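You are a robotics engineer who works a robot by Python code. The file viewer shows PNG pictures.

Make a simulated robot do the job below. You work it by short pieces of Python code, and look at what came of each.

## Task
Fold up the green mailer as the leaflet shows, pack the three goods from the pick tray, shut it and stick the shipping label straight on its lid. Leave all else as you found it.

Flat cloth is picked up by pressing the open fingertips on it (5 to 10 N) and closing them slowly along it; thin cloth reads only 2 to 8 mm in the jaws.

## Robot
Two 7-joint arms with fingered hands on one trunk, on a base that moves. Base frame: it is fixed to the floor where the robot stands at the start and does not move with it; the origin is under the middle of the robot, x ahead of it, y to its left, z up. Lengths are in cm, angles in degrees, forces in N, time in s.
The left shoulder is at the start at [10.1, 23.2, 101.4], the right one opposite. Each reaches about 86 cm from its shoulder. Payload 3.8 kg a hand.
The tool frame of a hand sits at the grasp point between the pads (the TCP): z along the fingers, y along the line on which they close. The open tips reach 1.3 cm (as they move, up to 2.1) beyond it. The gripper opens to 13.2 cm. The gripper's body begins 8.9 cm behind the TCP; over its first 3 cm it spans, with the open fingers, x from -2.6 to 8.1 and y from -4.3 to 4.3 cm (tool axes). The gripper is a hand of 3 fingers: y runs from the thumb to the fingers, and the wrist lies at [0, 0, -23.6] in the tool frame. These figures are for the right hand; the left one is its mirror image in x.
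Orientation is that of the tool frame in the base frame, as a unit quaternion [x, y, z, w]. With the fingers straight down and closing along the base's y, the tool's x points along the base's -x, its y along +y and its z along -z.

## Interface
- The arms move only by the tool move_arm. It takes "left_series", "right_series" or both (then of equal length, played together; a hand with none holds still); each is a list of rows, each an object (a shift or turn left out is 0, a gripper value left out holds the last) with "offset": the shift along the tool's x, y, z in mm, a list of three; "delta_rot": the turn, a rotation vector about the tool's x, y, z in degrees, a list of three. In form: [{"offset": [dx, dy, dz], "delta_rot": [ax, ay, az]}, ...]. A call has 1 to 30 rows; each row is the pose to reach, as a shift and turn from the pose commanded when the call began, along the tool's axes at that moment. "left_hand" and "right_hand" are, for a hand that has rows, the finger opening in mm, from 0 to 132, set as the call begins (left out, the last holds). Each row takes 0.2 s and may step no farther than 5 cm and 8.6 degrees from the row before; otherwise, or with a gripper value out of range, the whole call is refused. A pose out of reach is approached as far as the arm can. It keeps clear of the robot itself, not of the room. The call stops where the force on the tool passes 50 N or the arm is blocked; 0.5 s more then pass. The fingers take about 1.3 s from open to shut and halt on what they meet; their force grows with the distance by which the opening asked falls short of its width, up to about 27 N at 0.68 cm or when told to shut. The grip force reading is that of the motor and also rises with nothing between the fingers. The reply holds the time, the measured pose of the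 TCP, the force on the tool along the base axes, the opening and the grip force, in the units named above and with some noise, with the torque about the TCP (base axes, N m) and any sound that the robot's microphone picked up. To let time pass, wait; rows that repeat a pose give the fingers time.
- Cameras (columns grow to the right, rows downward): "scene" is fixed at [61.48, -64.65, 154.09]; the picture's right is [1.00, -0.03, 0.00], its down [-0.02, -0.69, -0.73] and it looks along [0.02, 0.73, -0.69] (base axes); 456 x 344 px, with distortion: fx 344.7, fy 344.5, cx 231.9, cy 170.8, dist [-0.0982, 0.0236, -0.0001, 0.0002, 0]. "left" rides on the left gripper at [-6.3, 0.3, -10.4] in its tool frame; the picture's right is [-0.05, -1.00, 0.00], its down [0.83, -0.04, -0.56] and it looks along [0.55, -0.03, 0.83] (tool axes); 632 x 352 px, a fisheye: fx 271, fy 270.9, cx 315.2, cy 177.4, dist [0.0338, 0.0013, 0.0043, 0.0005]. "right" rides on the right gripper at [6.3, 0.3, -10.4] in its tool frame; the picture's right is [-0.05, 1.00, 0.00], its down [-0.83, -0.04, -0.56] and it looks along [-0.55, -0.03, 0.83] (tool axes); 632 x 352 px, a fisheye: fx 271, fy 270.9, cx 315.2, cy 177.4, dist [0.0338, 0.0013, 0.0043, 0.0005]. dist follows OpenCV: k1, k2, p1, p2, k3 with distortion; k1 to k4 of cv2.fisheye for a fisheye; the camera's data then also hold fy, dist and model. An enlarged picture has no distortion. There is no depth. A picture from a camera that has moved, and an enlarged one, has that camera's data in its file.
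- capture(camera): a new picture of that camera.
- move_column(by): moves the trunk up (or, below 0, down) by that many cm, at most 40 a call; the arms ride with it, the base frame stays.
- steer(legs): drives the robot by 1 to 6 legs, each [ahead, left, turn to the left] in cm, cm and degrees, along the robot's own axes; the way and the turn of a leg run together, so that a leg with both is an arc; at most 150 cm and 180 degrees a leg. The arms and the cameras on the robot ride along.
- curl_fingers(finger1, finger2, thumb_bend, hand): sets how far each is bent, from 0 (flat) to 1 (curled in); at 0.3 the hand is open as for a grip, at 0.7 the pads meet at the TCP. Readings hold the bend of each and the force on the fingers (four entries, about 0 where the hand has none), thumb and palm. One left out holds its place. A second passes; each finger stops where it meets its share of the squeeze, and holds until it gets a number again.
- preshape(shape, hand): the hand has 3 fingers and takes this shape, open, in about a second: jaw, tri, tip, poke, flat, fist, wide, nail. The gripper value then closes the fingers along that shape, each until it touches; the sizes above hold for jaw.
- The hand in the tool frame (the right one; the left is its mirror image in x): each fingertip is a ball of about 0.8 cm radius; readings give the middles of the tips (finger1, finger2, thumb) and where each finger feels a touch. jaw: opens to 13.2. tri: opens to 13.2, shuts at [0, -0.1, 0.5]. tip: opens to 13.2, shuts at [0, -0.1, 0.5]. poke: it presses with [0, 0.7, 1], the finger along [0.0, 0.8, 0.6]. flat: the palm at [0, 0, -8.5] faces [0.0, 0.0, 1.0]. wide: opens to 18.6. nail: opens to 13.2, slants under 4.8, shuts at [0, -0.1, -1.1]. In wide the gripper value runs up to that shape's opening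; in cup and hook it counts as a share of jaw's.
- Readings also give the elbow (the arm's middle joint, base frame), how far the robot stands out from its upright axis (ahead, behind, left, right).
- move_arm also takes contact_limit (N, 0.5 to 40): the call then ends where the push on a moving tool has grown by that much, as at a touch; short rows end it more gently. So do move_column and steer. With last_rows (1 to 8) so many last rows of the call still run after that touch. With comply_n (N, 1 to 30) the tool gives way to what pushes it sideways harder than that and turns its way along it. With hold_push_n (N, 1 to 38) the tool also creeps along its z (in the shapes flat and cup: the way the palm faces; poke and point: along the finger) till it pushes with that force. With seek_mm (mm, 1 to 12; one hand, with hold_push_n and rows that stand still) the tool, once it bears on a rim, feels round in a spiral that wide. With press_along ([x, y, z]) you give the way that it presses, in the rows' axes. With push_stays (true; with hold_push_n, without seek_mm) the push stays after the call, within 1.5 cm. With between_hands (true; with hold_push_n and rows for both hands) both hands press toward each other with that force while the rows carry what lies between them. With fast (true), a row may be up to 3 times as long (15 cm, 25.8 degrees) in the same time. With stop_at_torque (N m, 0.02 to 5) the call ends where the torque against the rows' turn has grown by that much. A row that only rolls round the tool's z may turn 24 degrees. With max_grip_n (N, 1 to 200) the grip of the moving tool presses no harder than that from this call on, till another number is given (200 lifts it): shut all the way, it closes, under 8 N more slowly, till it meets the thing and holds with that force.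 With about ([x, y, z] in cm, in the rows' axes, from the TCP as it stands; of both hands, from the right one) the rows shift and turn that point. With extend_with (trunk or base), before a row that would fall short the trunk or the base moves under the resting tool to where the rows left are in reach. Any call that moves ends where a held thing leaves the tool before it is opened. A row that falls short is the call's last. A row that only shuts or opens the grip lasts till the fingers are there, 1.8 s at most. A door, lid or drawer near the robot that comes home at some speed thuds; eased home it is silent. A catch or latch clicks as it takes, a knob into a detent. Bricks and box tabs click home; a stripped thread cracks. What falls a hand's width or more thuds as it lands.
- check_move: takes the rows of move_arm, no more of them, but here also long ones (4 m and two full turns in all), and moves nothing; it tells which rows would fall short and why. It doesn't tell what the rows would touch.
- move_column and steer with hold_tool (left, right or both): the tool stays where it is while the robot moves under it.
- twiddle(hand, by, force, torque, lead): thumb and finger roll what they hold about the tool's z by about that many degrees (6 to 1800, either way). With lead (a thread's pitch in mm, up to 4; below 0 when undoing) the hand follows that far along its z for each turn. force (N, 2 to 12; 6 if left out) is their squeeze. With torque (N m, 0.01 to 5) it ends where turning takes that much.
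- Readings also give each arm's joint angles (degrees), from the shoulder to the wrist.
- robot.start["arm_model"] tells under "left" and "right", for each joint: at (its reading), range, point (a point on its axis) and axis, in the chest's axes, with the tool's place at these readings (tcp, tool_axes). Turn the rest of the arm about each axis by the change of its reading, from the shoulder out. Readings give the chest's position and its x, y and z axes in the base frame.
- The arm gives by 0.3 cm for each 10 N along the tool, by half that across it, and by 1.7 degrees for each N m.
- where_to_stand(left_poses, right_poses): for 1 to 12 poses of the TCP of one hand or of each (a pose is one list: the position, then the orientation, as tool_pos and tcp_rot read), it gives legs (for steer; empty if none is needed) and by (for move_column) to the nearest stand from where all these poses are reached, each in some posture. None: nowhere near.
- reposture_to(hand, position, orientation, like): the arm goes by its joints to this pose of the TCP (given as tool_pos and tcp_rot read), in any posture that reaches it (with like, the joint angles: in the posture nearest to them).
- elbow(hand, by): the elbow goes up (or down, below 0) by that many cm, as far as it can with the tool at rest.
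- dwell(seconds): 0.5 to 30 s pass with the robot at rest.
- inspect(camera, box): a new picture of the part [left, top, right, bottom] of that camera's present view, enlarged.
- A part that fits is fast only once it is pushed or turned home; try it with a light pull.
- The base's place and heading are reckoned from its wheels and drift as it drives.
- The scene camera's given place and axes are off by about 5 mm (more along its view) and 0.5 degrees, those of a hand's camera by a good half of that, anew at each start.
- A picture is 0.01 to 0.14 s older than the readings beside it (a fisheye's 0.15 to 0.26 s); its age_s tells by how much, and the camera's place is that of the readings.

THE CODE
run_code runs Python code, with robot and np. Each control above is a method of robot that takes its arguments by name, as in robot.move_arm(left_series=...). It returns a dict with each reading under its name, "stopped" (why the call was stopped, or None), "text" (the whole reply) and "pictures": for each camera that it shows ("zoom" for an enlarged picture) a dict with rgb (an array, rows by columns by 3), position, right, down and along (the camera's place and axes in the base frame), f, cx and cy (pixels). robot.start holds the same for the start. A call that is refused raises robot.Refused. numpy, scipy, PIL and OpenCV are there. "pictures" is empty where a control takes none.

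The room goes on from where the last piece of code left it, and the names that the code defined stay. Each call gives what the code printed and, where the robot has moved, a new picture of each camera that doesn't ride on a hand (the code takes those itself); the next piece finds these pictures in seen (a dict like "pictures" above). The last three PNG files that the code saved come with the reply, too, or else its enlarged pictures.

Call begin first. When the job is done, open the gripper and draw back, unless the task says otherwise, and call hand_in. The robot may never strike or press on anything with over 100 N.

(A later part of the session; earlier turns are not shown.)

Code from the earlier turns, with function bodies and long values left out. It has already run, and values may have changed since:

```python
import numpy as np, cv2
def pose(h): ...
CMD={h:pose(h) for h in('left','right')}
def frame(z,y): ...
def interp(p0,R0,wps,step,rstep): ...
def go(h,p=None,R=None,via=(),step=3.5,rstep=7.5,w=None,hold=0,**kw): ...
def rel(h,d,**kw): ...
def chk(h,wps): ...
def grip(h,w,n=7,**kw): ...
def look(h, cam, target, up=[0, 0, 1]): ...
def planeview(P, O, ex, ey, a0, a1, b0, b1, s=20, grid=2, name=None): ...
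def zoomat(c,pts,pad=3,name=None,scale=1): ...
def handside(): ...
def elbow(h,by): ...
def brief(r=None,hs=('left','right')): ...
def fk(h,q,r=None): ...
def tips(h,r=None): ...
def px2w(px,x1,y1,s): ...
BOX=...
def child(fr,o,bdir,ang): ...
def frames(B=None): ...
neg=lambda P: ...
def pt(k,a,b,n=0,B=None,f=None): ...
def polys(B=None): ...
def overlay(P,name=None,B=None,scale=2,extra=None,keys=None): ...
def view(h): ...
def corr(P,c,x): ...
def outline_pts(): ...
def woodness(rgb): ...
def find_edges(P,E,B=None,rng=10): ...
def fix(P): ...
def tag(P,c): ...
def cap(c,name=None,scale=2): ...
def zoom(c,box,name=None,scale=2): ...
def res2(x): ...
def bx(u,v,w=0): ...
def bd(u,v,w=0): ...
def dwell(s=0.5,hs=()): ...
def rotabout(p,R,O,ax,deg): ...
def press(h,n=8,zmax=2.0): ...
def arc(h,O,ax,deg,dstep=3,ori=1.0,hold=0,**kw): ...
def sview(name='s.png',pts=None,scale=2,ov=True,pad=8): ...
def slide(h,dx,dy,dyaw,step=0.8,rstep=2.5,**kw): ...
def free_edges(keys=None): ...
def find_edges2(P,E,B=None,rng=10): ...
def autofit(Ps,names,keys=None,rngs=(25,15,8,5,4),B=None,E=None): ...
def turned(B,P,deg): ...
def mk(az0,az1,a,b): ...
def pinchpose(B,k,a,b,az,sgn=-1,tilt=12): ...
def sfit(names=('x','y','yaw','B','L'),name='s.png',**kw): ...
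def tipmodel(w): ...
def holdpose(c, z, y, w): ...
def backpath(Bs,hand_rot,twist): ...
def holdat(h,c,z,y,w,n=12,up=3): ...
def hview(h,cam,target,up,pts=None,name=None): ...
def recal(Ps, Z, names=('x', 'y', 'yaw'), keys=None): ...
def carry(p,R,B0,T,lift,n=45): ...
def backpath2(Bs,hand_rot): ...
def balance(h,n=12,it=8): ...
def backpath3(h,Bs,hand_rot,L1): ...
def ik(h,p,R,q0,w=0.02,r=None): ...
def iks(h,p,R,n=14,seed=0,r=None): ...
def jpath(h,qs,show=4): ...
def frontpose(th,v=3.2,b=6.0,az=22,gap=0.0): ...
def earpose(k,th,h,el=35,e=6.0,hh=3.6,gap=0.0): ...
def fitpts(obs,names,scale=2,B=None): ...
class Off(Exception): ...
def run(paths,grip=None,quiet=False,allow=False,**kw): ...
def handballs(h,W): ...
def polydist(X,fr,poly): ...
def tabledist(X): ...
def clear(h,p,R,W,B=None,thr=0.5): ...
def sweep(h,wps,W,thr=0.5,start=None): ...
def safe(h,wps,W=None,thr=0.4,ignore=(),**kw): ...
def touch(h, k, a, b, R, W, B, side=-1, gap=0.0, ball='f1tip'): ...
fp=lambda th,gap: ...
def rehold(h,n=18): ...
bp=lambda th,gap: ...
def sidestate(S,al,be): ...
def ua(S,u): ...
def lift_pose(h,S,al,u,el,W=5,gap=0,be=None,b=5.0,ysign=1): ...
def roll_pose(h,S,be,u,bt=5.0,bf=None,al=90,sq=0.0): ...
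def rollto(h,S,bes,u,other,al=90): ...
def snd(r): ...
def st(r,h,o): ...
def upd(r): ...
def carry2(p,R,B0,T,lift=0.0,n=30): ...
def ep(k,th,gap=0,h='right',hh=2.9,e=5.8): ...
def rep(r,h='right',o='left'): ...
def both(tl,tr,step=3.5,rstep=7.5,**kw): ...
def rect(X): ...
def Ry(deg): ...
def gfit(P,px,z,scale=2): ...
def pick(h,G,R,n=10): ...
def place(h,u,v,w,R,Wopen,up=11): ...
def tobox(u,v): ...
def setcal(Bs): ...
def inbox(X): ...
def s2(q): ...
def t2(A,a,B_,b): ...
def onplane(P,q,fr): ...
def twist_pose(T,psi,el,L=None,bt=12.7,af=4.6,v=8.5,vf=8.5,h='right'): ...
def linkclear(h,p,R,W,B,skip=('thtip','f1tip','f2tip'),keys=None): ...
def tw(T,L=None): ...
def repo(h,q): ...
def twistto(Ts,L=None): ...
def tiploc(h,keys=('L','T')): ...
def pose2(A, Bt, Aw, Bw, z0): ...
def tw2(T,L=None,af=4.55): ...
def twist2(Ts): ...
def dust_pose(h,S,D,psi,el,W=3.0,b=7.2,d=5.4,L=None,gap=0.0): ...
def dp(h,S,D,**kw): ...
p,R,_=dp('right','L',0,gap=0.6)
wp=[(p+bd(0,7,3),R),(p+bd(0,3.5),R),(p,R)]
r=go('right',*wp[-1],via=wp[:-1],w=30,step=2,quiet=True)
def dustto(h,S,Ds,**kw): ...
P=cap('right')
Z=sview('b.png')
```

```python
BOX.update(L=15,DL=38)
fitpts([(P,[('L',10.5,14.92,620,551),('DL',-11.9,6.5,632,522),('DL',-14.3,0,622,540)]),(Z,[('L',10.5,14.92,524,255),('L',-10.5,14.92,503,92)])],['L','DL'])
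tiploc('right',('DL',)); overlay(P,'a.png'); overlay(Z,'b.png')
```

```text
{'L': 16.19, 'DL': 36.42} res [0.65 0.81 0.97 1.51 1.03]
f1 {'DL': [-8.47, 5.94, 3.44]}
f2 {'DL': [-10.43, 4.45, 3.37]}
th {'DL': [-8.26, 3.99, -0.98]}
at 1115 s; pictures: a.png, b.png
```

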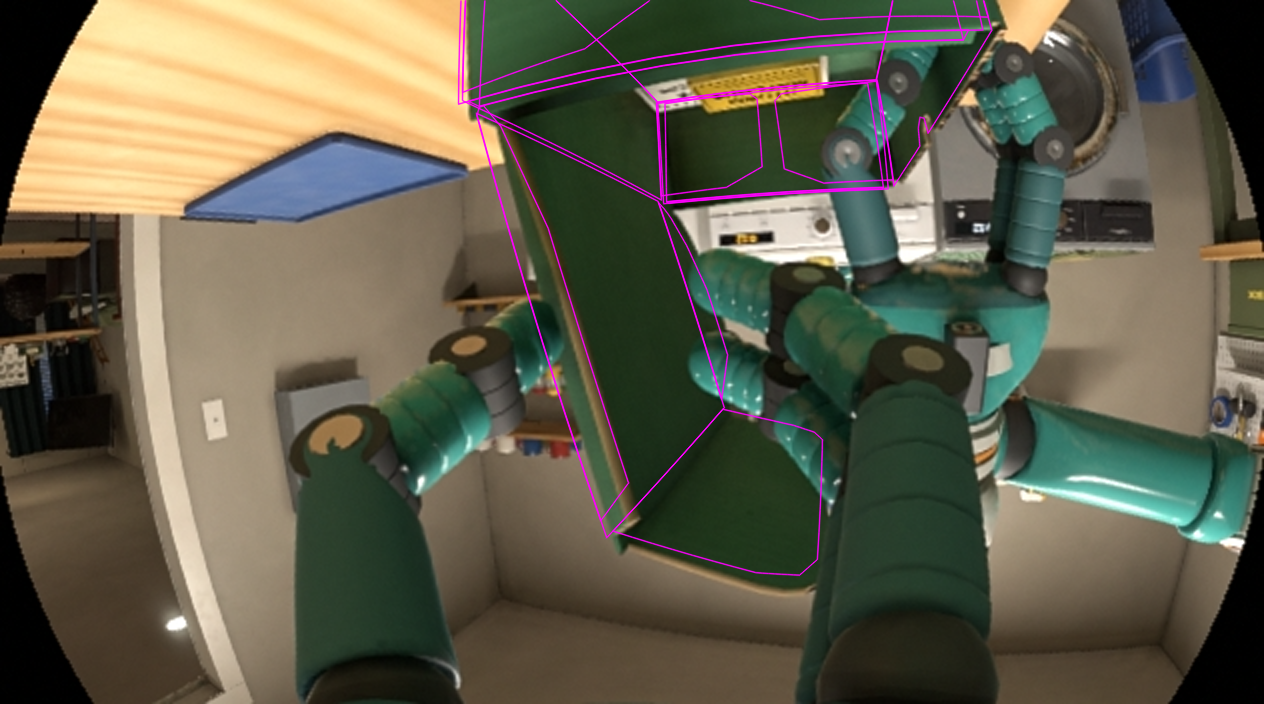

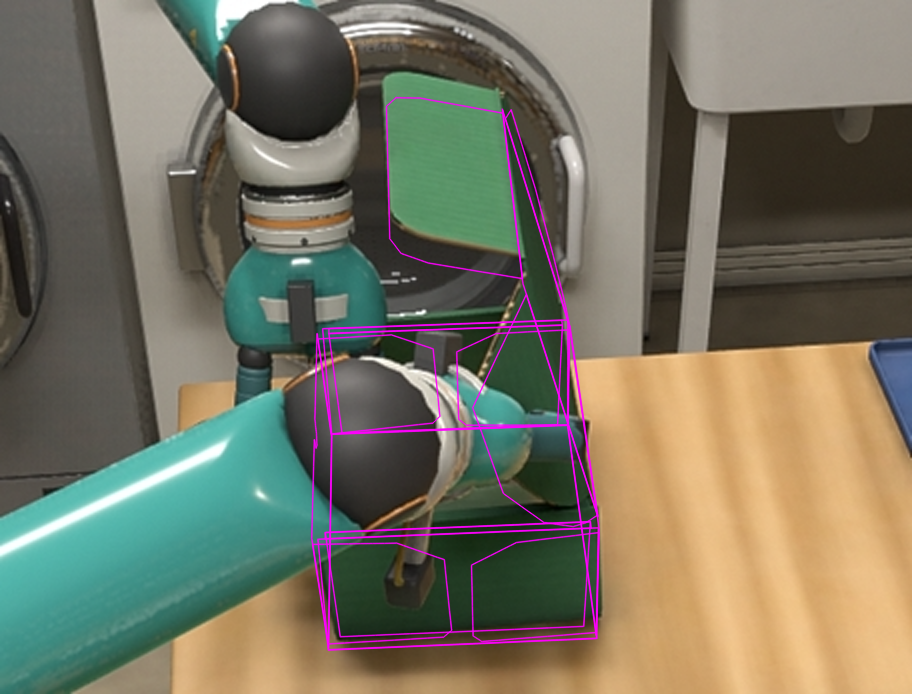

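```python
for D,L in [(38,15),(48,14),(58,12),(68,10),(78,7)]:
    dustto('right','L',[D],L=L,b=7.6,d=5.6); BOX['L']=L
P=cap('right'); overlay(P,'a.png'); Z=sview('b.png')
```

```text
38 2.97 [0.0, 0.0, 0.0, 0.0, 1.9, 0.0] [2.8, -0.5, 1.2] other [-1.6, 1.3, 4.9] None []
48 3.05 [0.1, 0.0, 0.0, 0.1, 1.8, 0.0] [0.9, -1.4, 0.0] other [-1.6, 1.0, 4.6] None []
58 2.89 [0.0, 0.0, 0.0, 0.0, 2.3, 0.1] [1.8, -1.5, 0.0] other [-2.3, 0.7, 4.9] None []
68 2.96 [0.0, 0.0, 0.0, 0.0, 2.3, 0.0] [0.6, -1.6, -0.4] other [-1.8, 2.4, 4.9] None []
78 2.96 [0.0, 0.0, 0.0, 0.1, 2.1, 0.0] [0.8, -1.9, -0.1] other [-1.4, 1.1, 5.6] None []
at 1120 s; pictures: scene, a.png, b.png
```

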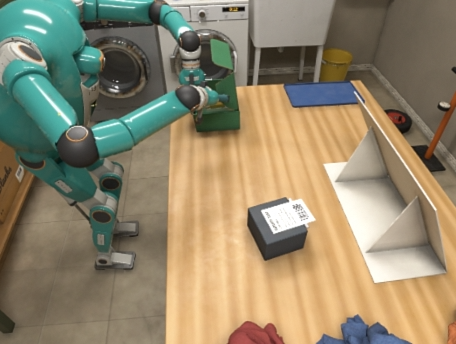

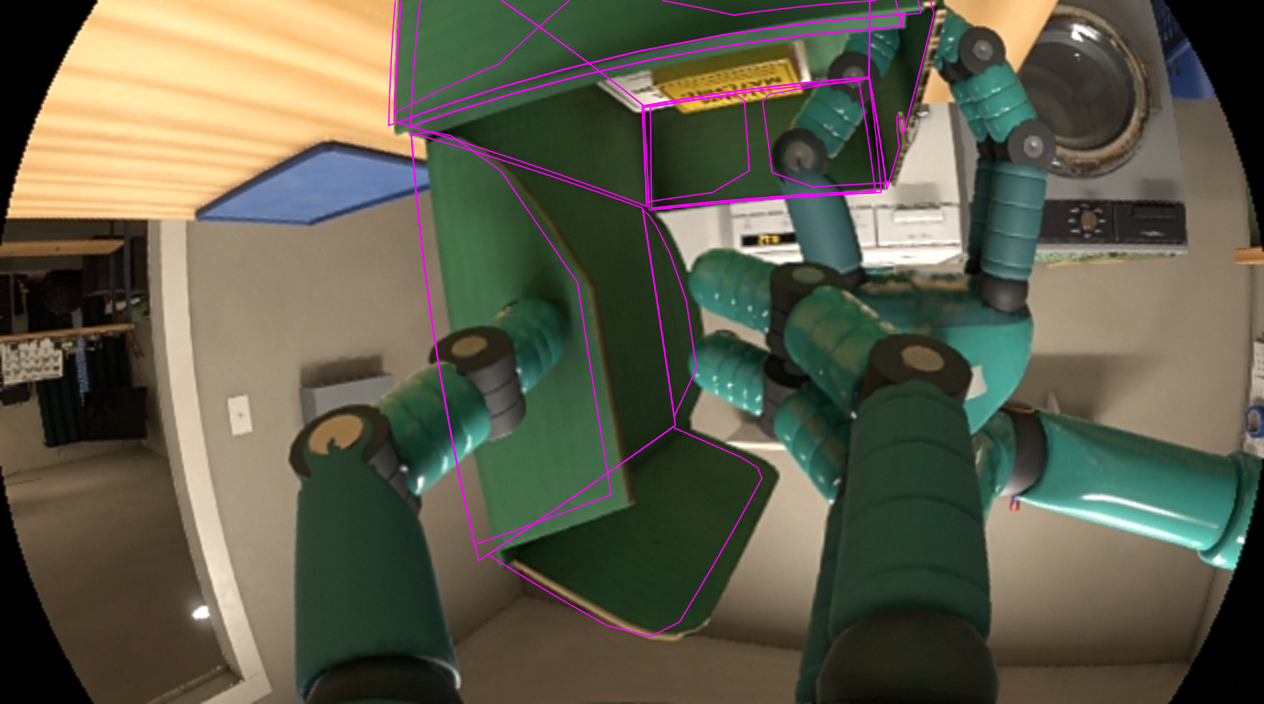

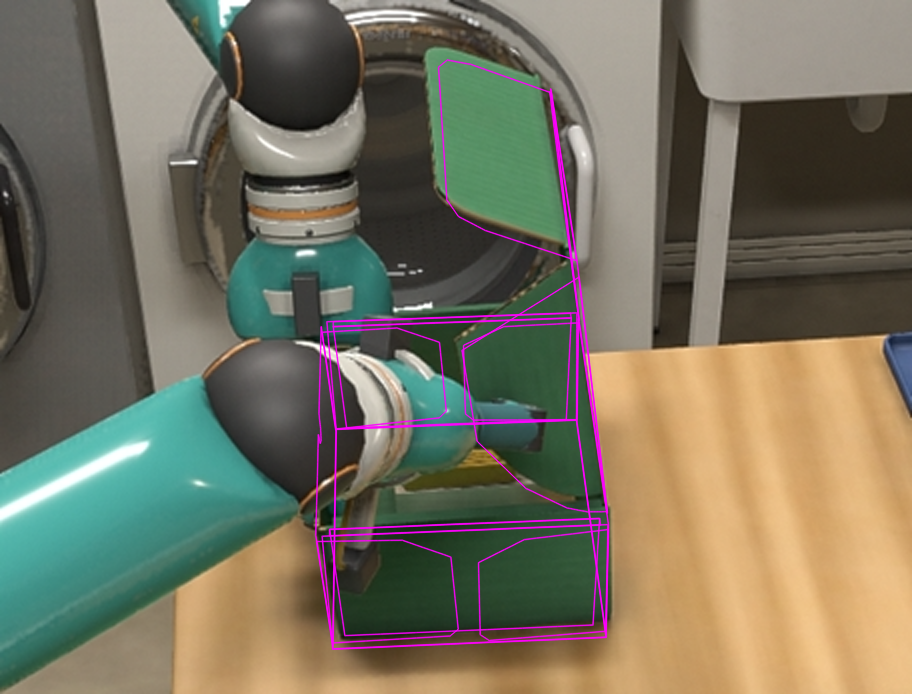

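```python
for D,L in [(88,6),(98,4),(108,2),(118,1)]:
    dustto('right','L',[D],L=L,b=7.8,d=5.4); BOX['L']=L
P=cap('right'); overlay(P,'c.png')
for D,L in [(100,3),(85,3),(70,3)]:
    dustto('right','L',[D],L=L,b=7.8,d=5.4)
p,R=CMD['right']; r=go('right',p+bd(3,6,2),R,quiet=True,step=1.5); dwell(1.0)
BOX.update(DL=84,L=3)
P=zoomat('right',np.vstack([polys()[k] for k in('L','T','DL')]),pad=12); overlay(P,'a.png'); Z=sview('b.png')
```

```text
88 3.07 [0.1, 0.1, 0.0, 0.0, 2.0, 0.1] [0.0, -1.8, -1.1] other [-0.6, 0.8, 5.3] None []
98 2.85 [0.0, 0.0, 0.0, 0.0, 1.7, 0.0] [1.4, -2.2, 0.1] other [0.8, 0.9, 5.1] None []
108 3.02 [0.0, 0.1, 0.0, 0.0, 2.1, 0.1] [-0.9, -0.8, 0.1] other [1.4, 0.5, 5.7] None []
118 3.08 [0.0, 0.0, 0.0, 0.1, 2.0, 0.0] [-0.2, -1.5, -0.3] other [0.4, 0.6, 3.9] None []
100 2.93 [0.0, 0.1, 0.0, 0.0, 0.7, 0.0] [-0.3, -1.3, 0.6] other [0.9, 0.6, 5.3] None []
85 3.01 [0.0, 0.0, 0.0, 0.0, 0.2, 0.0] [-0.5, -0.1, 1.1] other [0.9, 0.6, 3.8] None []
70 3.01 [0.0, 0.0, 0.0, 0.0, 0.0, 0.0] [0.1, 0.7, 1.0] other [0.7, 1.7, 4.8] None []
at 1131 s; pictures: scene, c.png, a.png, b.png
```

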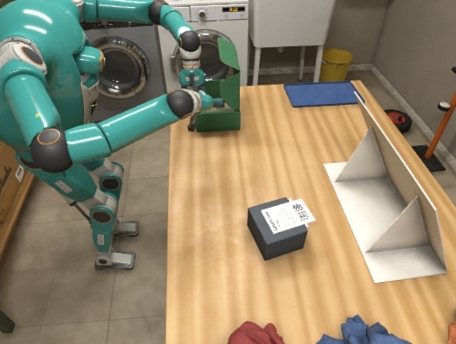

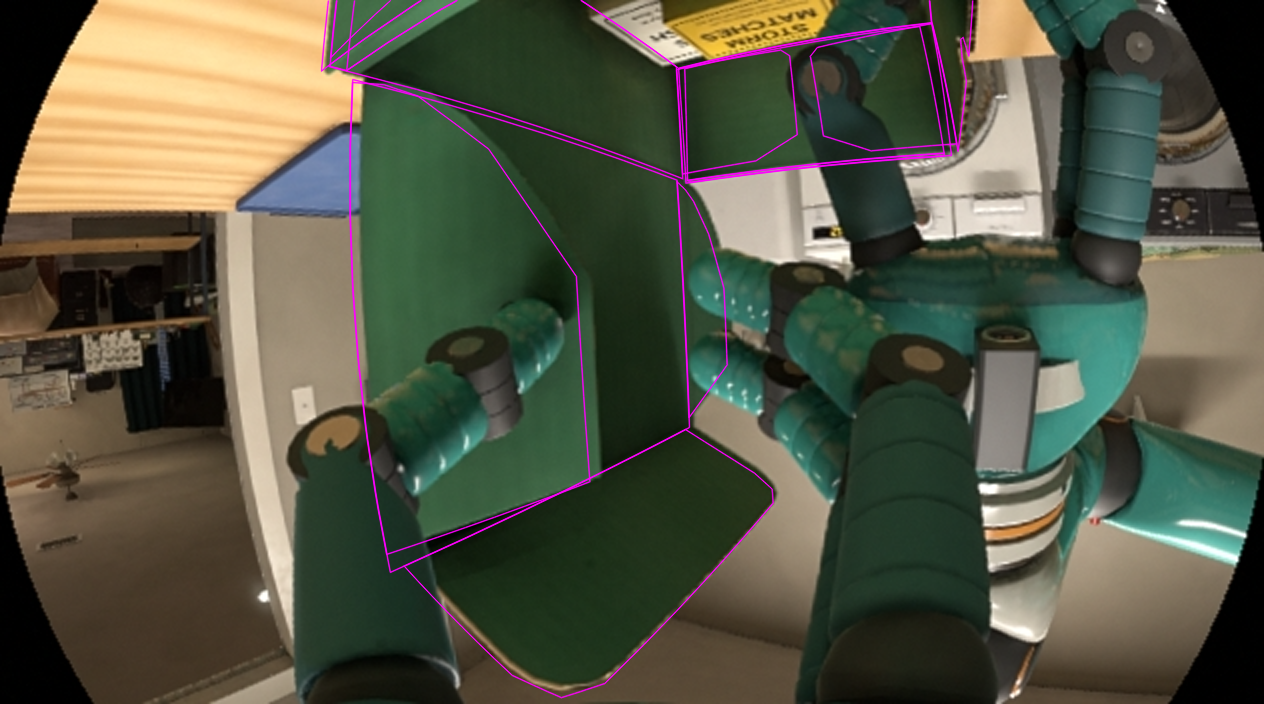

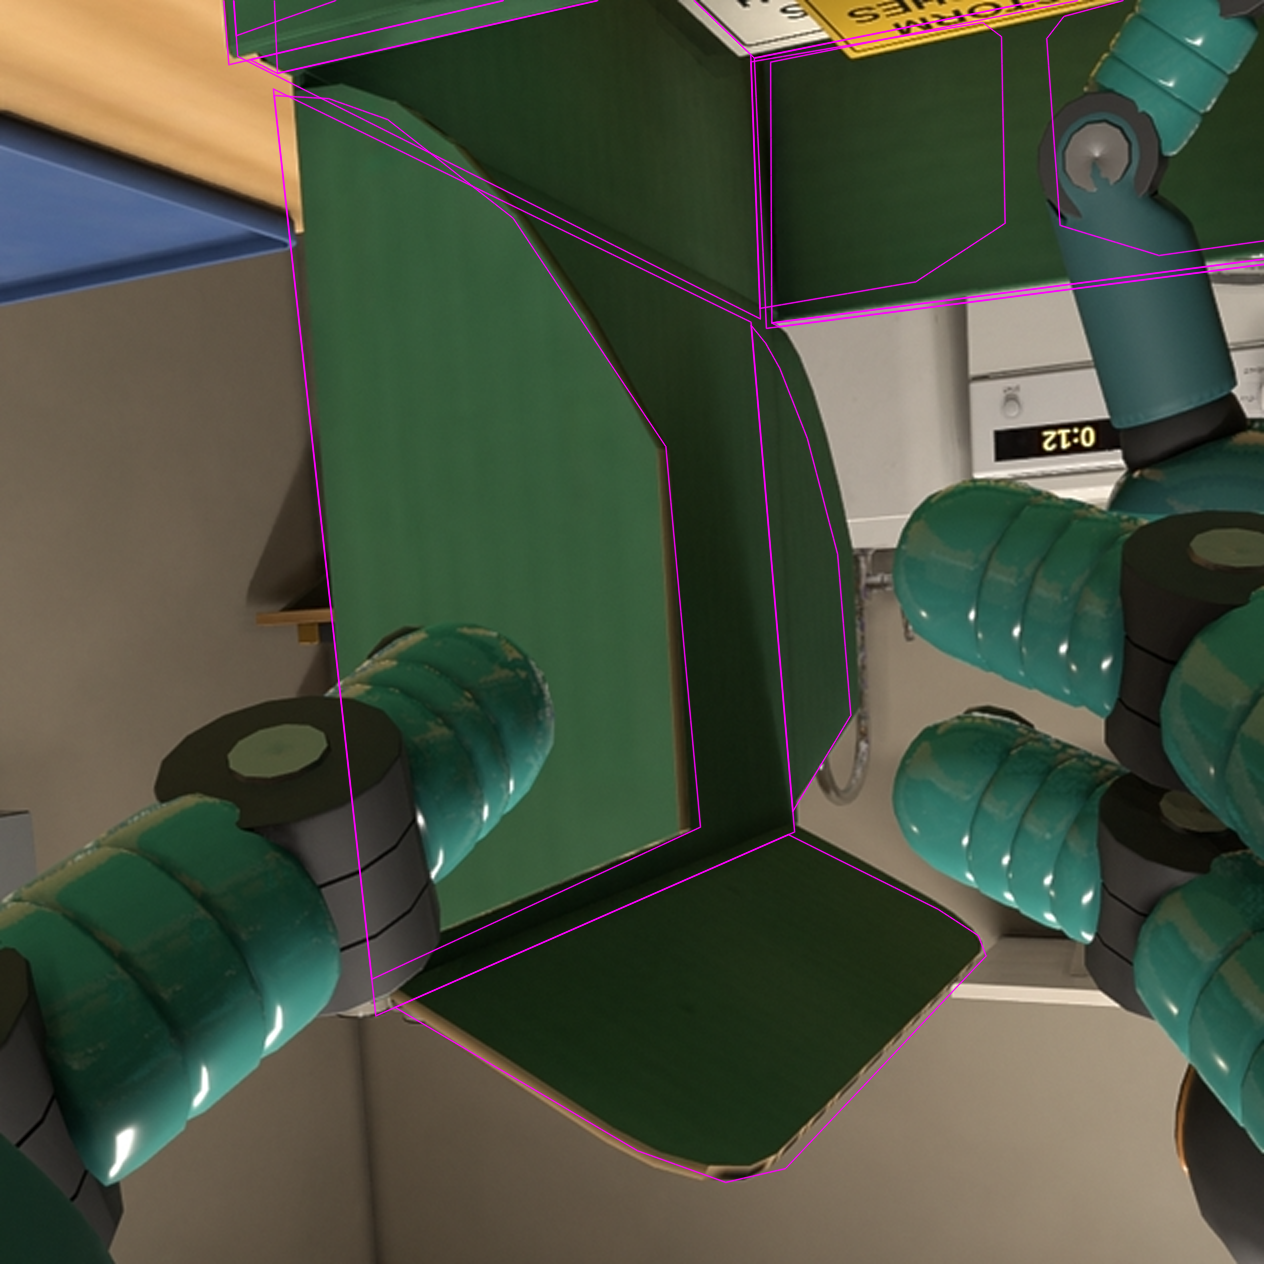

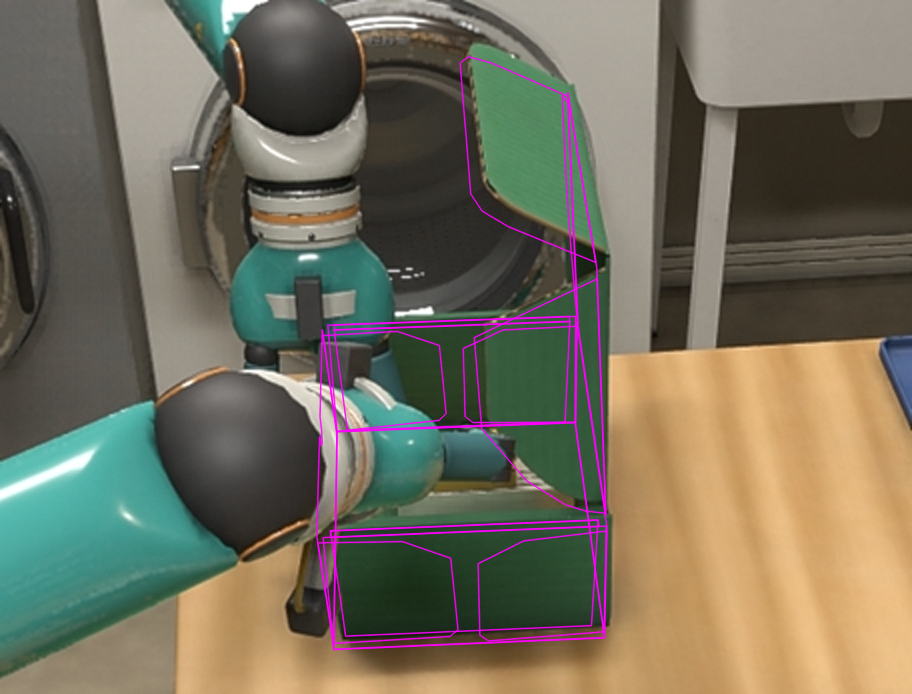

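```python
BOX.update(L=1.5,DL=85)
r=rel('left',[0,0,0.25],step=0.15,quiet=True)
r=grip('left',34,n=4,quiet=True,allow=True,max_grip_n=200)
pl_,Rl_=CMD['left']
p,R,_=dp('left','R',0,gap=0.7,b=7.6,d=5.6)
wl=[(pl_+[0,1.5,6],Rl_),(pl_+[0,12,11],Rl_),(p+bd(6,-9,3),R),(p+bd(0,-5,1),R)]
t=chk('left',wl+[(p,R)]+[dp('left','R',D)[:2] for D in range(0,121,20)])
r=safe('left',wl,3.0,quiet=True,w=30,ignore=())
t=np.radians(15); RH2=frame(bd(0,-np.sin(t),-np.cos(t)),bd(1,0)); PH2=pt('F',5,4.9)-RH2.apply([0,-0.05,0.45])
wr=[(CMD['right'][0]+[-6,0,1],CMD['right'][1]),(PH2+[-2,-4,9],RH2),(PH2+[0,-1.3,5],RH2)]
r=safe('right',wr,3.4,quiet=True,w=34); dwell(0.5); brief()
PL=cap('left'); overlay(PL,'a.png'); PR=cap('right'); overlay(PR,'b.png')
```

```text
every row is in reach
left fingertips at the last pose, as now bent (base frame): [[54.8, 52.0, 93.8], [55.3, 51.0, 95.9], [59.5, 53.9, 94.9]]
sweep left {}
sweep right {}
l p [64.07 66.31 96.62] z [ 0.04 -0.88 -0.47] y [-1.   -0.05 -0.  ] F [-1.1, -0.1, -0.7] w 3.05 g 0.1
r p [48.85 49.19 90.48] z [ 0.01  0.26 -0.97] y [-1.    0.05  0.  ] F [-0.1, -0.2, -0.4] w 3.38 g 0.0
   elb [33.32, 85.09, 108.49] q [77.3, 50.9, -39.5, 38.8, -51.8, 87.5, 2.4]
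   elb [36.86, 15.5, 113.06] q [96.9, 33.9, -70.3, 88.0, -90.7, 76.4, 74.5]
at 1140 s; pictures: scene, a.png, b.png
```

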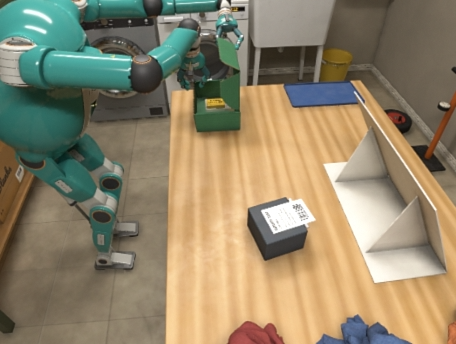

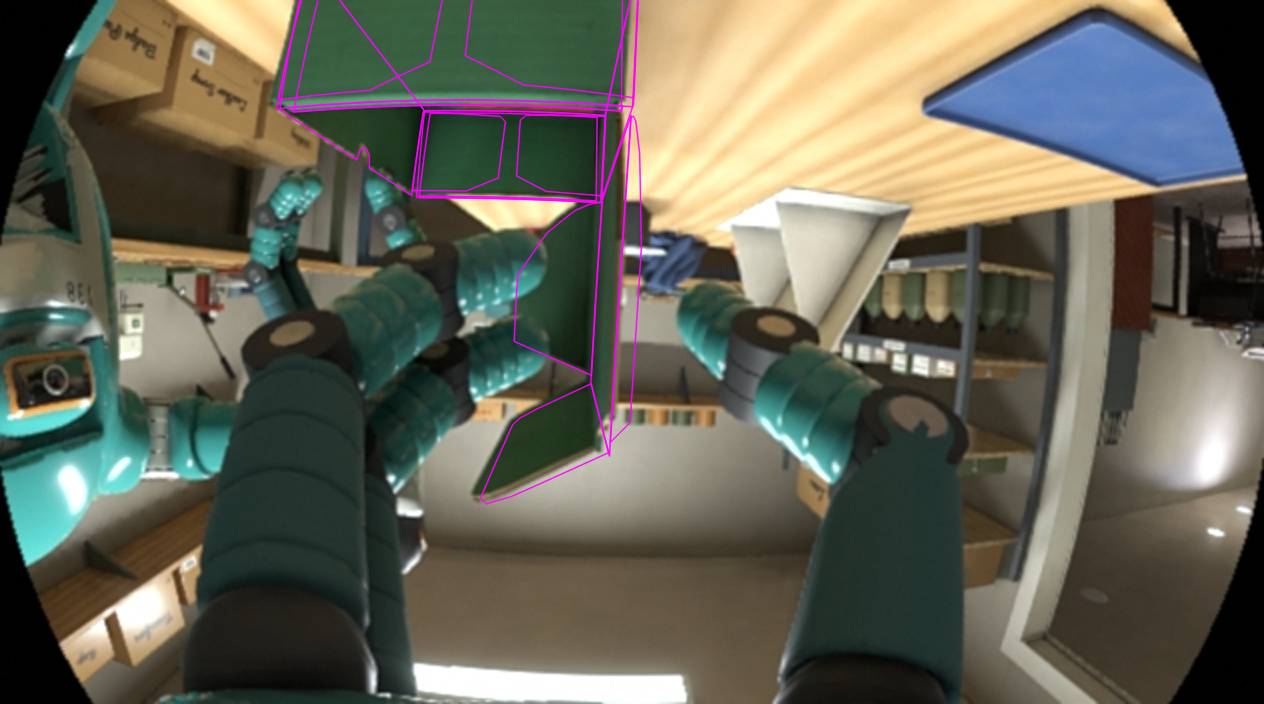

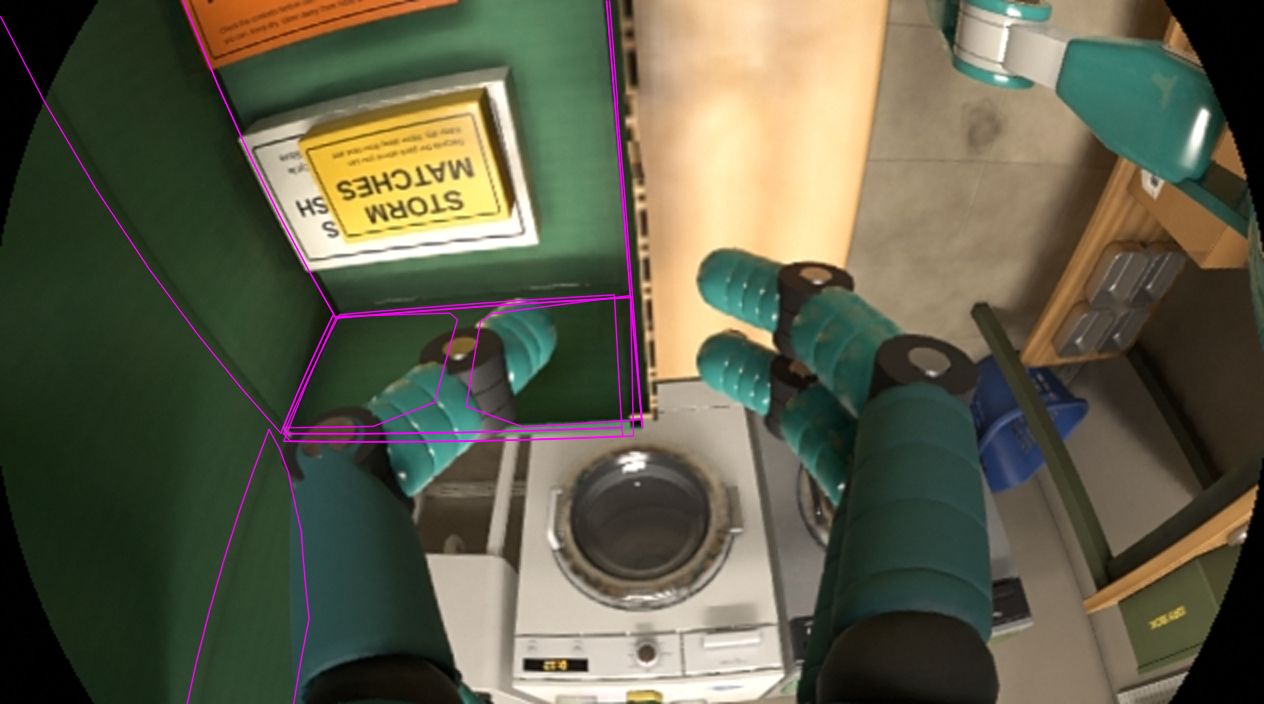

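```python
fitpts([(PR,[('F',11.3,7.55,655,417)]),(PL,[('F',11.3,7.55,273,103),('L',-10.5,14.92,602,450),('SR',-7.78,7.68,625,103) if inbox(pt('SR',-7.78,7.68))[0]<0 else ('SR',7.78,7.68,625,103),('F',-11.3,7.55,414,194),('L',10.5,14.92,591,383)])],['x','yaw','F','L'])
PH2=pt('F',5,4.9)-RH2.apply([0,-0.05,0.45])
r=go('right',PH2,RH2,step=1.2,quiet=True); rep(r)
r=grip('right',0,n=7,max_grip_n=16,quiet=True); rep(r); print(r['right_fingertips'])
r=rel('right',[0,0,-0.35],step=0.1,hold=2,quiet=True); rep(r)
p,R,_=dp('left','R',0,gap=0.5,b=7.6,d=5.6)
r=go('left',p,R,step=1.2,quiet=True); rep(r,'left','right')
for D,L in [(0,4),(6,8),(14,11),(24,14),(36,15),(48,14)]:
    dustto('left','R',[D],L=L,b=7.6,d=5.6); BOX['L']=L
P=cap('left'); overlay(P,'a.png'); Z=sview('b.png')
```

```text
{'x': 56.46, 'yaw': -180.89, 'F': 86.49, 'L': 1.98} res [0.29 0.34 0.29 0.06 0.11 0.07]
3.38 [0.0, 0.0, 0.0, 0.0, 0.1, 0.0] [0.0, -0.6, 0.4] other [0.9, 0.9, 0.5] None []
0.0 [7.7, 6.3, 0.0, 0.0, 14.1, 0.0] [0.3, 0.3, 0.2] other [-0.1, 0.8, 0.3] None []
[[1.15, 0.64, 0.52], [-1.23, 0.66, 0.52], [-0.01, -0.77, 0.33]]
0.01 [8.9, 7.4, 0.0, 0.1, 15.1, 0.0] [-1.1, -1.3, 3.7] other [-0.2, -0.1, 0.8] None []
3.05 [0.1, 0.0, 0.1, 0.0, 0.0, 0.0] [-0.8, 0.4, 0.3] other [-2.2, -0.6, 3.2] None []
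0 3.07 [0.0, 0.0, 0.1, 0.0, 0.4, 0.1] [0.1, 0.4, 0.3] other [-1.8, -0.4, 3.2] None []
6 3.02 [0.0, 0.0, 0.0, 0.0, 1.2, 0.1] [1.0, -1.0, 0.3] other [-1.9, -0.7, 3.4] None []
14 2.94 [0.0, 0.1, 0.1, 0.0, 1.6, 0.0] [1.8, -0.4, 0.3] other [-2.1, -0.6, 3.9] None []
24 3.03 [0.0, 0.0, 0.0, 0.0, 2.0, 0.0] [2.3, -0.1, 0.1] other [-1.6, -0.5, 4.4] None []
36 2.93 [0.0, 0.0, 0.0, 0.0, 1.9, 0.0] [1.7, 0.7, 0.6] other [-1.1, -0.2, 4.4] None []
48 3.07 [0.0, 0.0, 0.0, 0.1, 2.2, 0.0] [2.0, 0.2, 0.2] other [-1.2, 0.6, 3.3] None []
at 1154 s; pictures: scene, a.png, b.png
```

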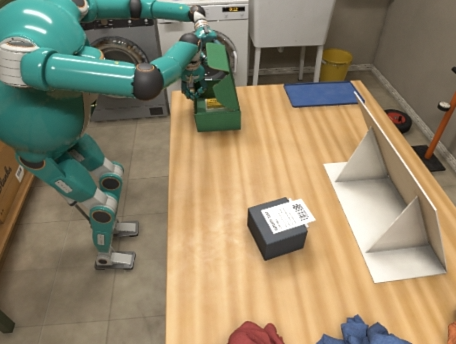

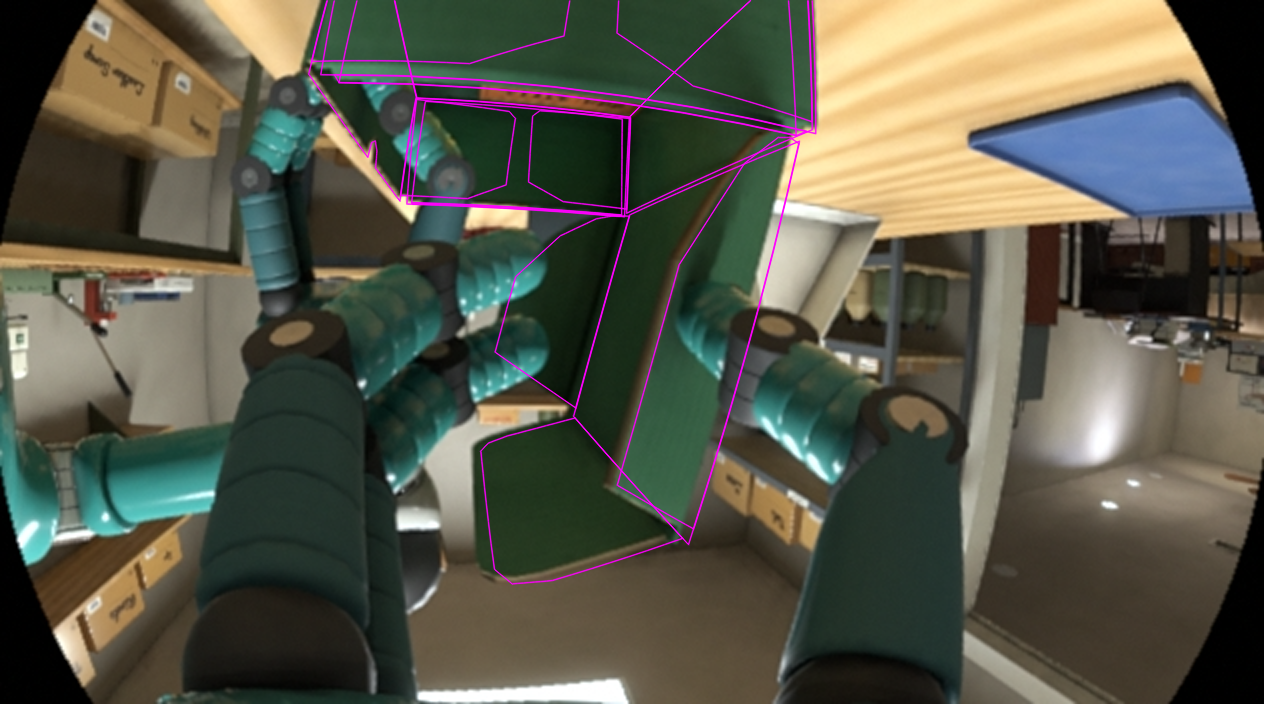

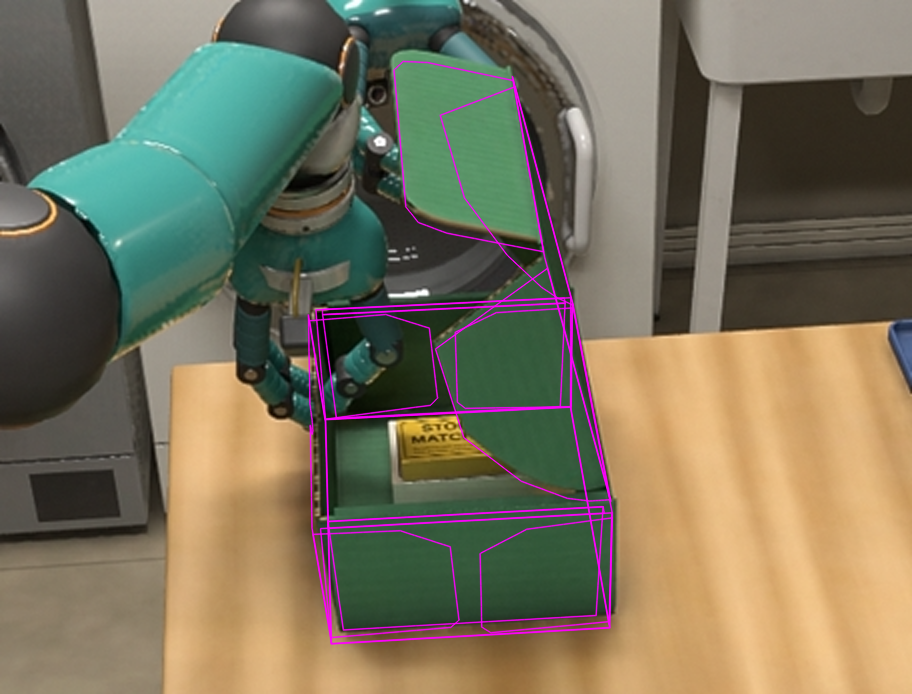

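```python
for D,L in [(58,13),(68,11),(78,9),(88,7),(98,5),(108,3),(118,2)]:
    dustto('left','R',[D],L=L,b=7.8,d=5.5); BOX['L']=L
P=cap('left'); overlay(P,'c.png')
for D,L in [(100,3),(85,3),(70,3)]:
    dustto('left','R',[D],L=L,b=7.8,d=5.5)
p,R=CMD['left']; r=go('left',p+bd(3,-7,2),R,quiet=True,step=1.5)
BOX.update(DR=85,L=3)
r=rel('right',[0,0,0.3],step=0.15,quiet=True)
r=grip('right',34,n=4,quiet=True,allow=True,max_grip_n=200)
pr_,Rr_=CMD['right']
r=safe('right',[(pr_+[0,-1.5,6],Rr_),(pr_+[-5,-8,11],Rr_)],3.4,quiet=True)
Z=sview('b.png')
```

```text
58 2.93 [0.0, 0.0, 0.1, 0.1, 2.2, 0.0] [2.7, 0.6, 0.3] other [-2.8, -0.5, 3.2] None []
68 2.9 [0.0, 0.1, 0.0, 0.0, 2.0, 0.1] [1.5, 1.2, -0.7] other [-2.2, 1.0, 2.8] None []
78 2.99 [0.0, 0.0, 0.0, 0.0, 2.0, 0.0] [1.0, 2.2, -1.6] other [-0.6, -0.7, 3.1] None []
88 2.99 [0.0, 0.1, 0.0, 0.0, 2.1, 0.1] [0.7, 2.7, 0.5] other [-0.7, -1.0, 3.2] None []
98 2.9 [0.0, 0.1, 0.0, 0.0, 1.4, 0.0] [0.6, 1.8, -0.5] other [-0.1, -0.4, 3.5] None []
108 2.89 [0.1, 0.1, 0.0, 0.0, 1.9, 0.0] [-0.8, 1.6, 0.5] other [0.0, -0.3, 2.8] None []
118 3.15 [0.1, 0.1, 0.0, 0.0, 1.8, 0.0] [-0.9, 1.6, 0.4] other [0.4, -1.0, 2.5] None []
100 3.02 [0.0, 0.0, 0.1, 0.1, 1.0, 0.1] [-0.6, 0.7, -0.2] other [1.2, 0.1, 2.8] None []
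85 3.05 [0.0, 0.0, 0.1, 0.0, 0.2, 0.1] [1.4, 0.0, -0.3] other [0.1, -0.6, 2.9] None []
70 3.08 [0.0, 0.0, 0.0, 0.0, 0.0, 0.0] [-0.1, -0.1, 0.7] other [0.2, -0.1, 3.5] None []
sweep right {}
at 1171 s; pictures: scene, c.png, b.png
```

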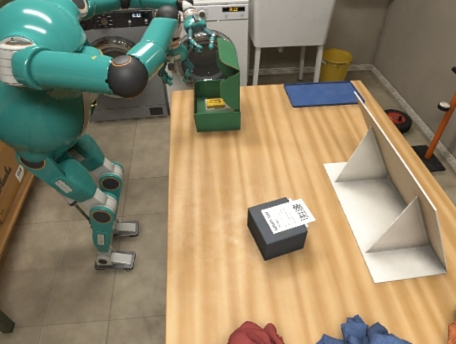

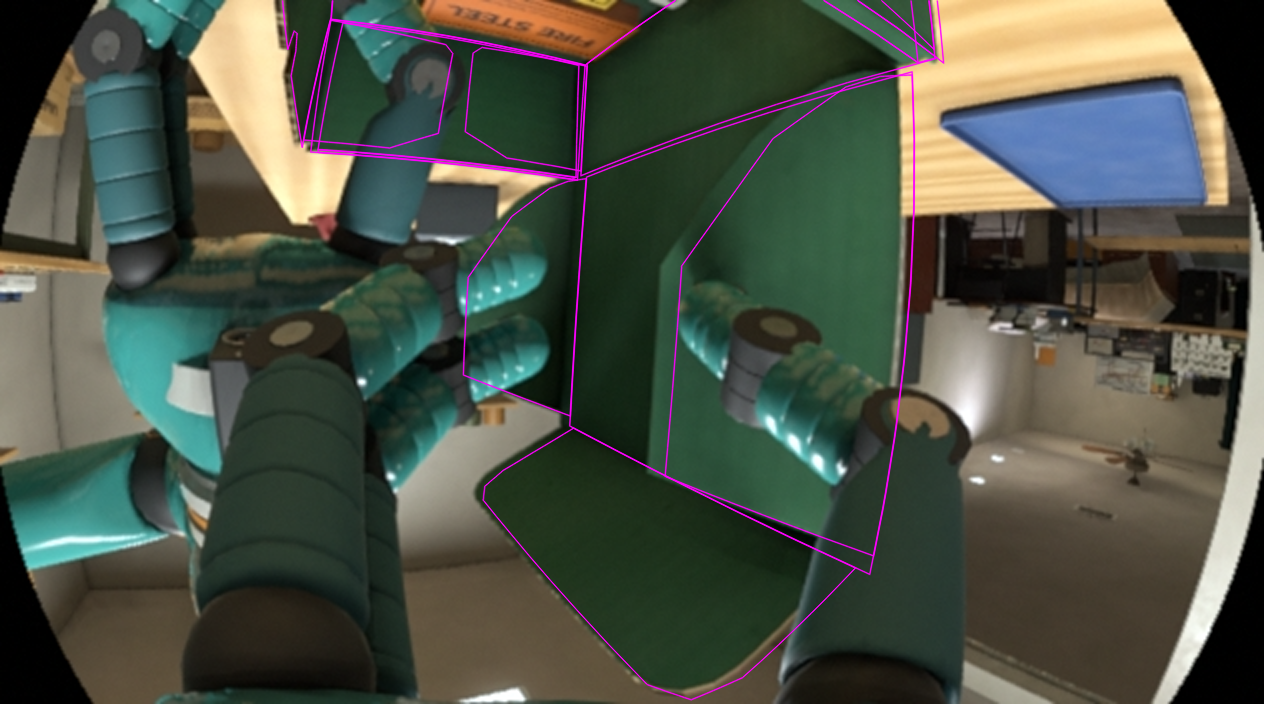

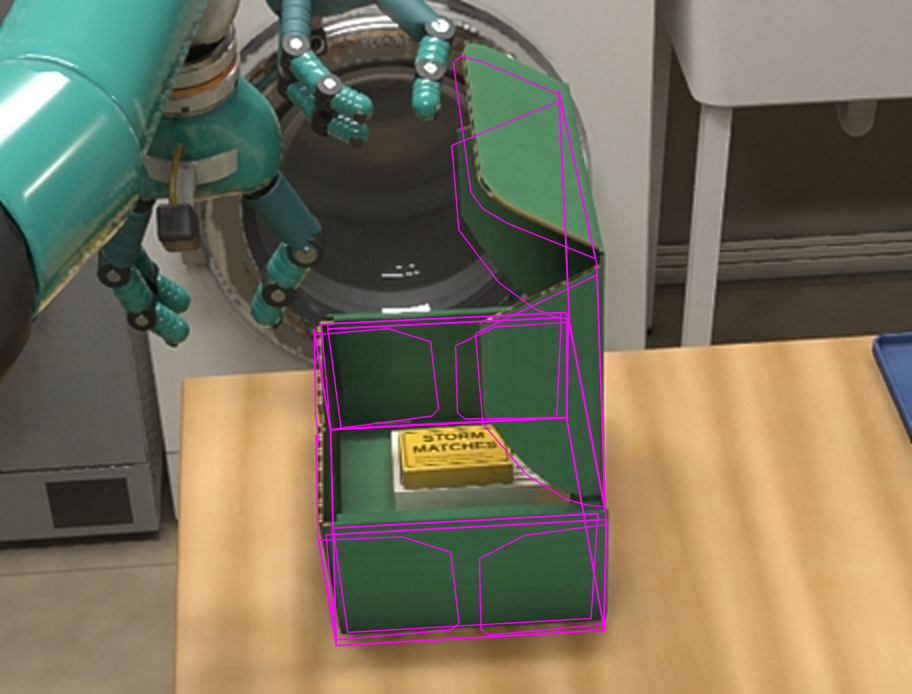

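```python
def look2(h,cam,target,Rc=None):
    Rc=Rc or CMD[h][1]; al=np.array(target,float)-cam; al/=np.linalg.norm(al); best=None
    a=np.cross(al,[0.3,0.2,1]); a/=np.linalg.norm(a); b=np.cross(al,a)
    for t in np.radians(np.arange(0,360,5)):
        p,R=look(h,np.array(cam,float),target,a*np.cos(t)+b*np.sin(t)); m=(R*Rc.inv()).magnitude()
        if best is None or m<best[0]: best=(m,p,R)
    return best[1],best[2]
pl=look2('left',bx(9,-14,27),bx(-4,-5,12)); pr=look2('right',bx(9,14,27),bx(-4,5,12))
for h_,q in(('left',pl),('right',pr)): print(q[0],q[1].apply([0,0,1]),q[1].apply([0,1,0])); chk(h_,[q]); sweep(h_,[q],8,2)
```

```text
[54.57 54.46 98.35] [ 0.22 -0.07 -0.97] [-0.69 -0.72 -0.1 ]
every row is in reach
left fingertips at the last pose, as now bent (base frame): [[52.2, 53.7, 97.4], [53.9, 52.0, 97.9], [56.2, 56.2, 98.2]]
sweep left {'DR': (0.8, 'thtip', 14, 15)}
[54.47 35.84 98.4 ] [ 0.42 -0.1  -0.9 ] [-0.81  0.42 -0.42]
every row is in reach
right fingertips at the last pose, as now bent (base frame): [[52.2, 35.8, 96.9], [53.3, 37.9, 97.2], [56.8, 34.7, 99.2]]
sweep right {'T': (0.7, 'th2', 11, 13), 'DL': (-0.8, 'thtip', 11, 13)}
at 1171 s; pictures: scene
```

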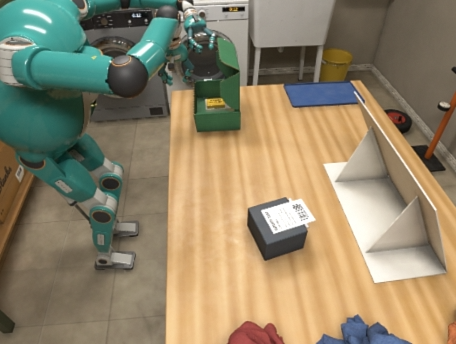

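```python
pl=look2('left',bx(15,-14,30),bx(-4,-5,12)); pr=look2('right',bx(15,14,30),bx(-4,5,12))
ok=True
for h_,q in(('left',pl),('right',pr)):
    print(q[0],q[1].apply([0,0,1]),q[1].apply([0,1,0])); t=chk(h_,[q]); w=sweep(h_,[q],7,1.5); ok&=('every row' in t['text']) and not w
if ok:
    r=both([pl],[pr],grip={'left':70,'right':70},quiet=True); dwell(0.5); brief()
    ALL=np.vstack(list(polys().values()))
    PL=zoomat('left',ALL,pad=8); PR=zoomat('right',ALL,pad=8)
    overlay(PL,'a.png'); overlay(PR,'b.png')
```

```text
[ 49.68  55.57 101.79] [ 0.29 -0.03 -0.96] [-0.58 -0.8  -0.15]
every row is in reach
left fingertips at the last pose, as now bent (base frame): [[47.5, 54.5, 100.7], [49.3, 53.1, 101.3], [51.1, 57.5, 101.8]]
sweep left {}
[ 49.55  34.83 101.88] [ 0.49 -0.19 -0.85] [-0.73  0.43 -0.52]
every row is in reach
right fingertips at the last pose, as now bent (base frame): [[47.5, 34.8, 100.2], [48.7, 36.9, 100.4], [51.7, 33.7, 103.0]]
sweep right {}
l p [ 49.74  55.57 101.85] z [ 0.29 -0.03 -0.96] y [-0.58 -0.8  -0.15] F [0.7, -0.2, 0.0] w 6.88 g 0.0
r p [ 49.65  34.97 102.13] z [ 0.49 -0.19 -0.85] y [-0.73  0.44 -0.52] F [-1.1, 0.6, -0.9] w 6.91 g 0.0
   elb [34.02, 84.69, 119.95] q [101.1, 59.3, -63.0, 112.6, -95.8, 91.6, 130.0]
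   elb [34.62, 9.65, 122.79] q [110.9, 49.4, -75.1, 115.6, -108.2, 98.3, 116.7]
at 1174 s; pictures: scene, a.png, b.png
```

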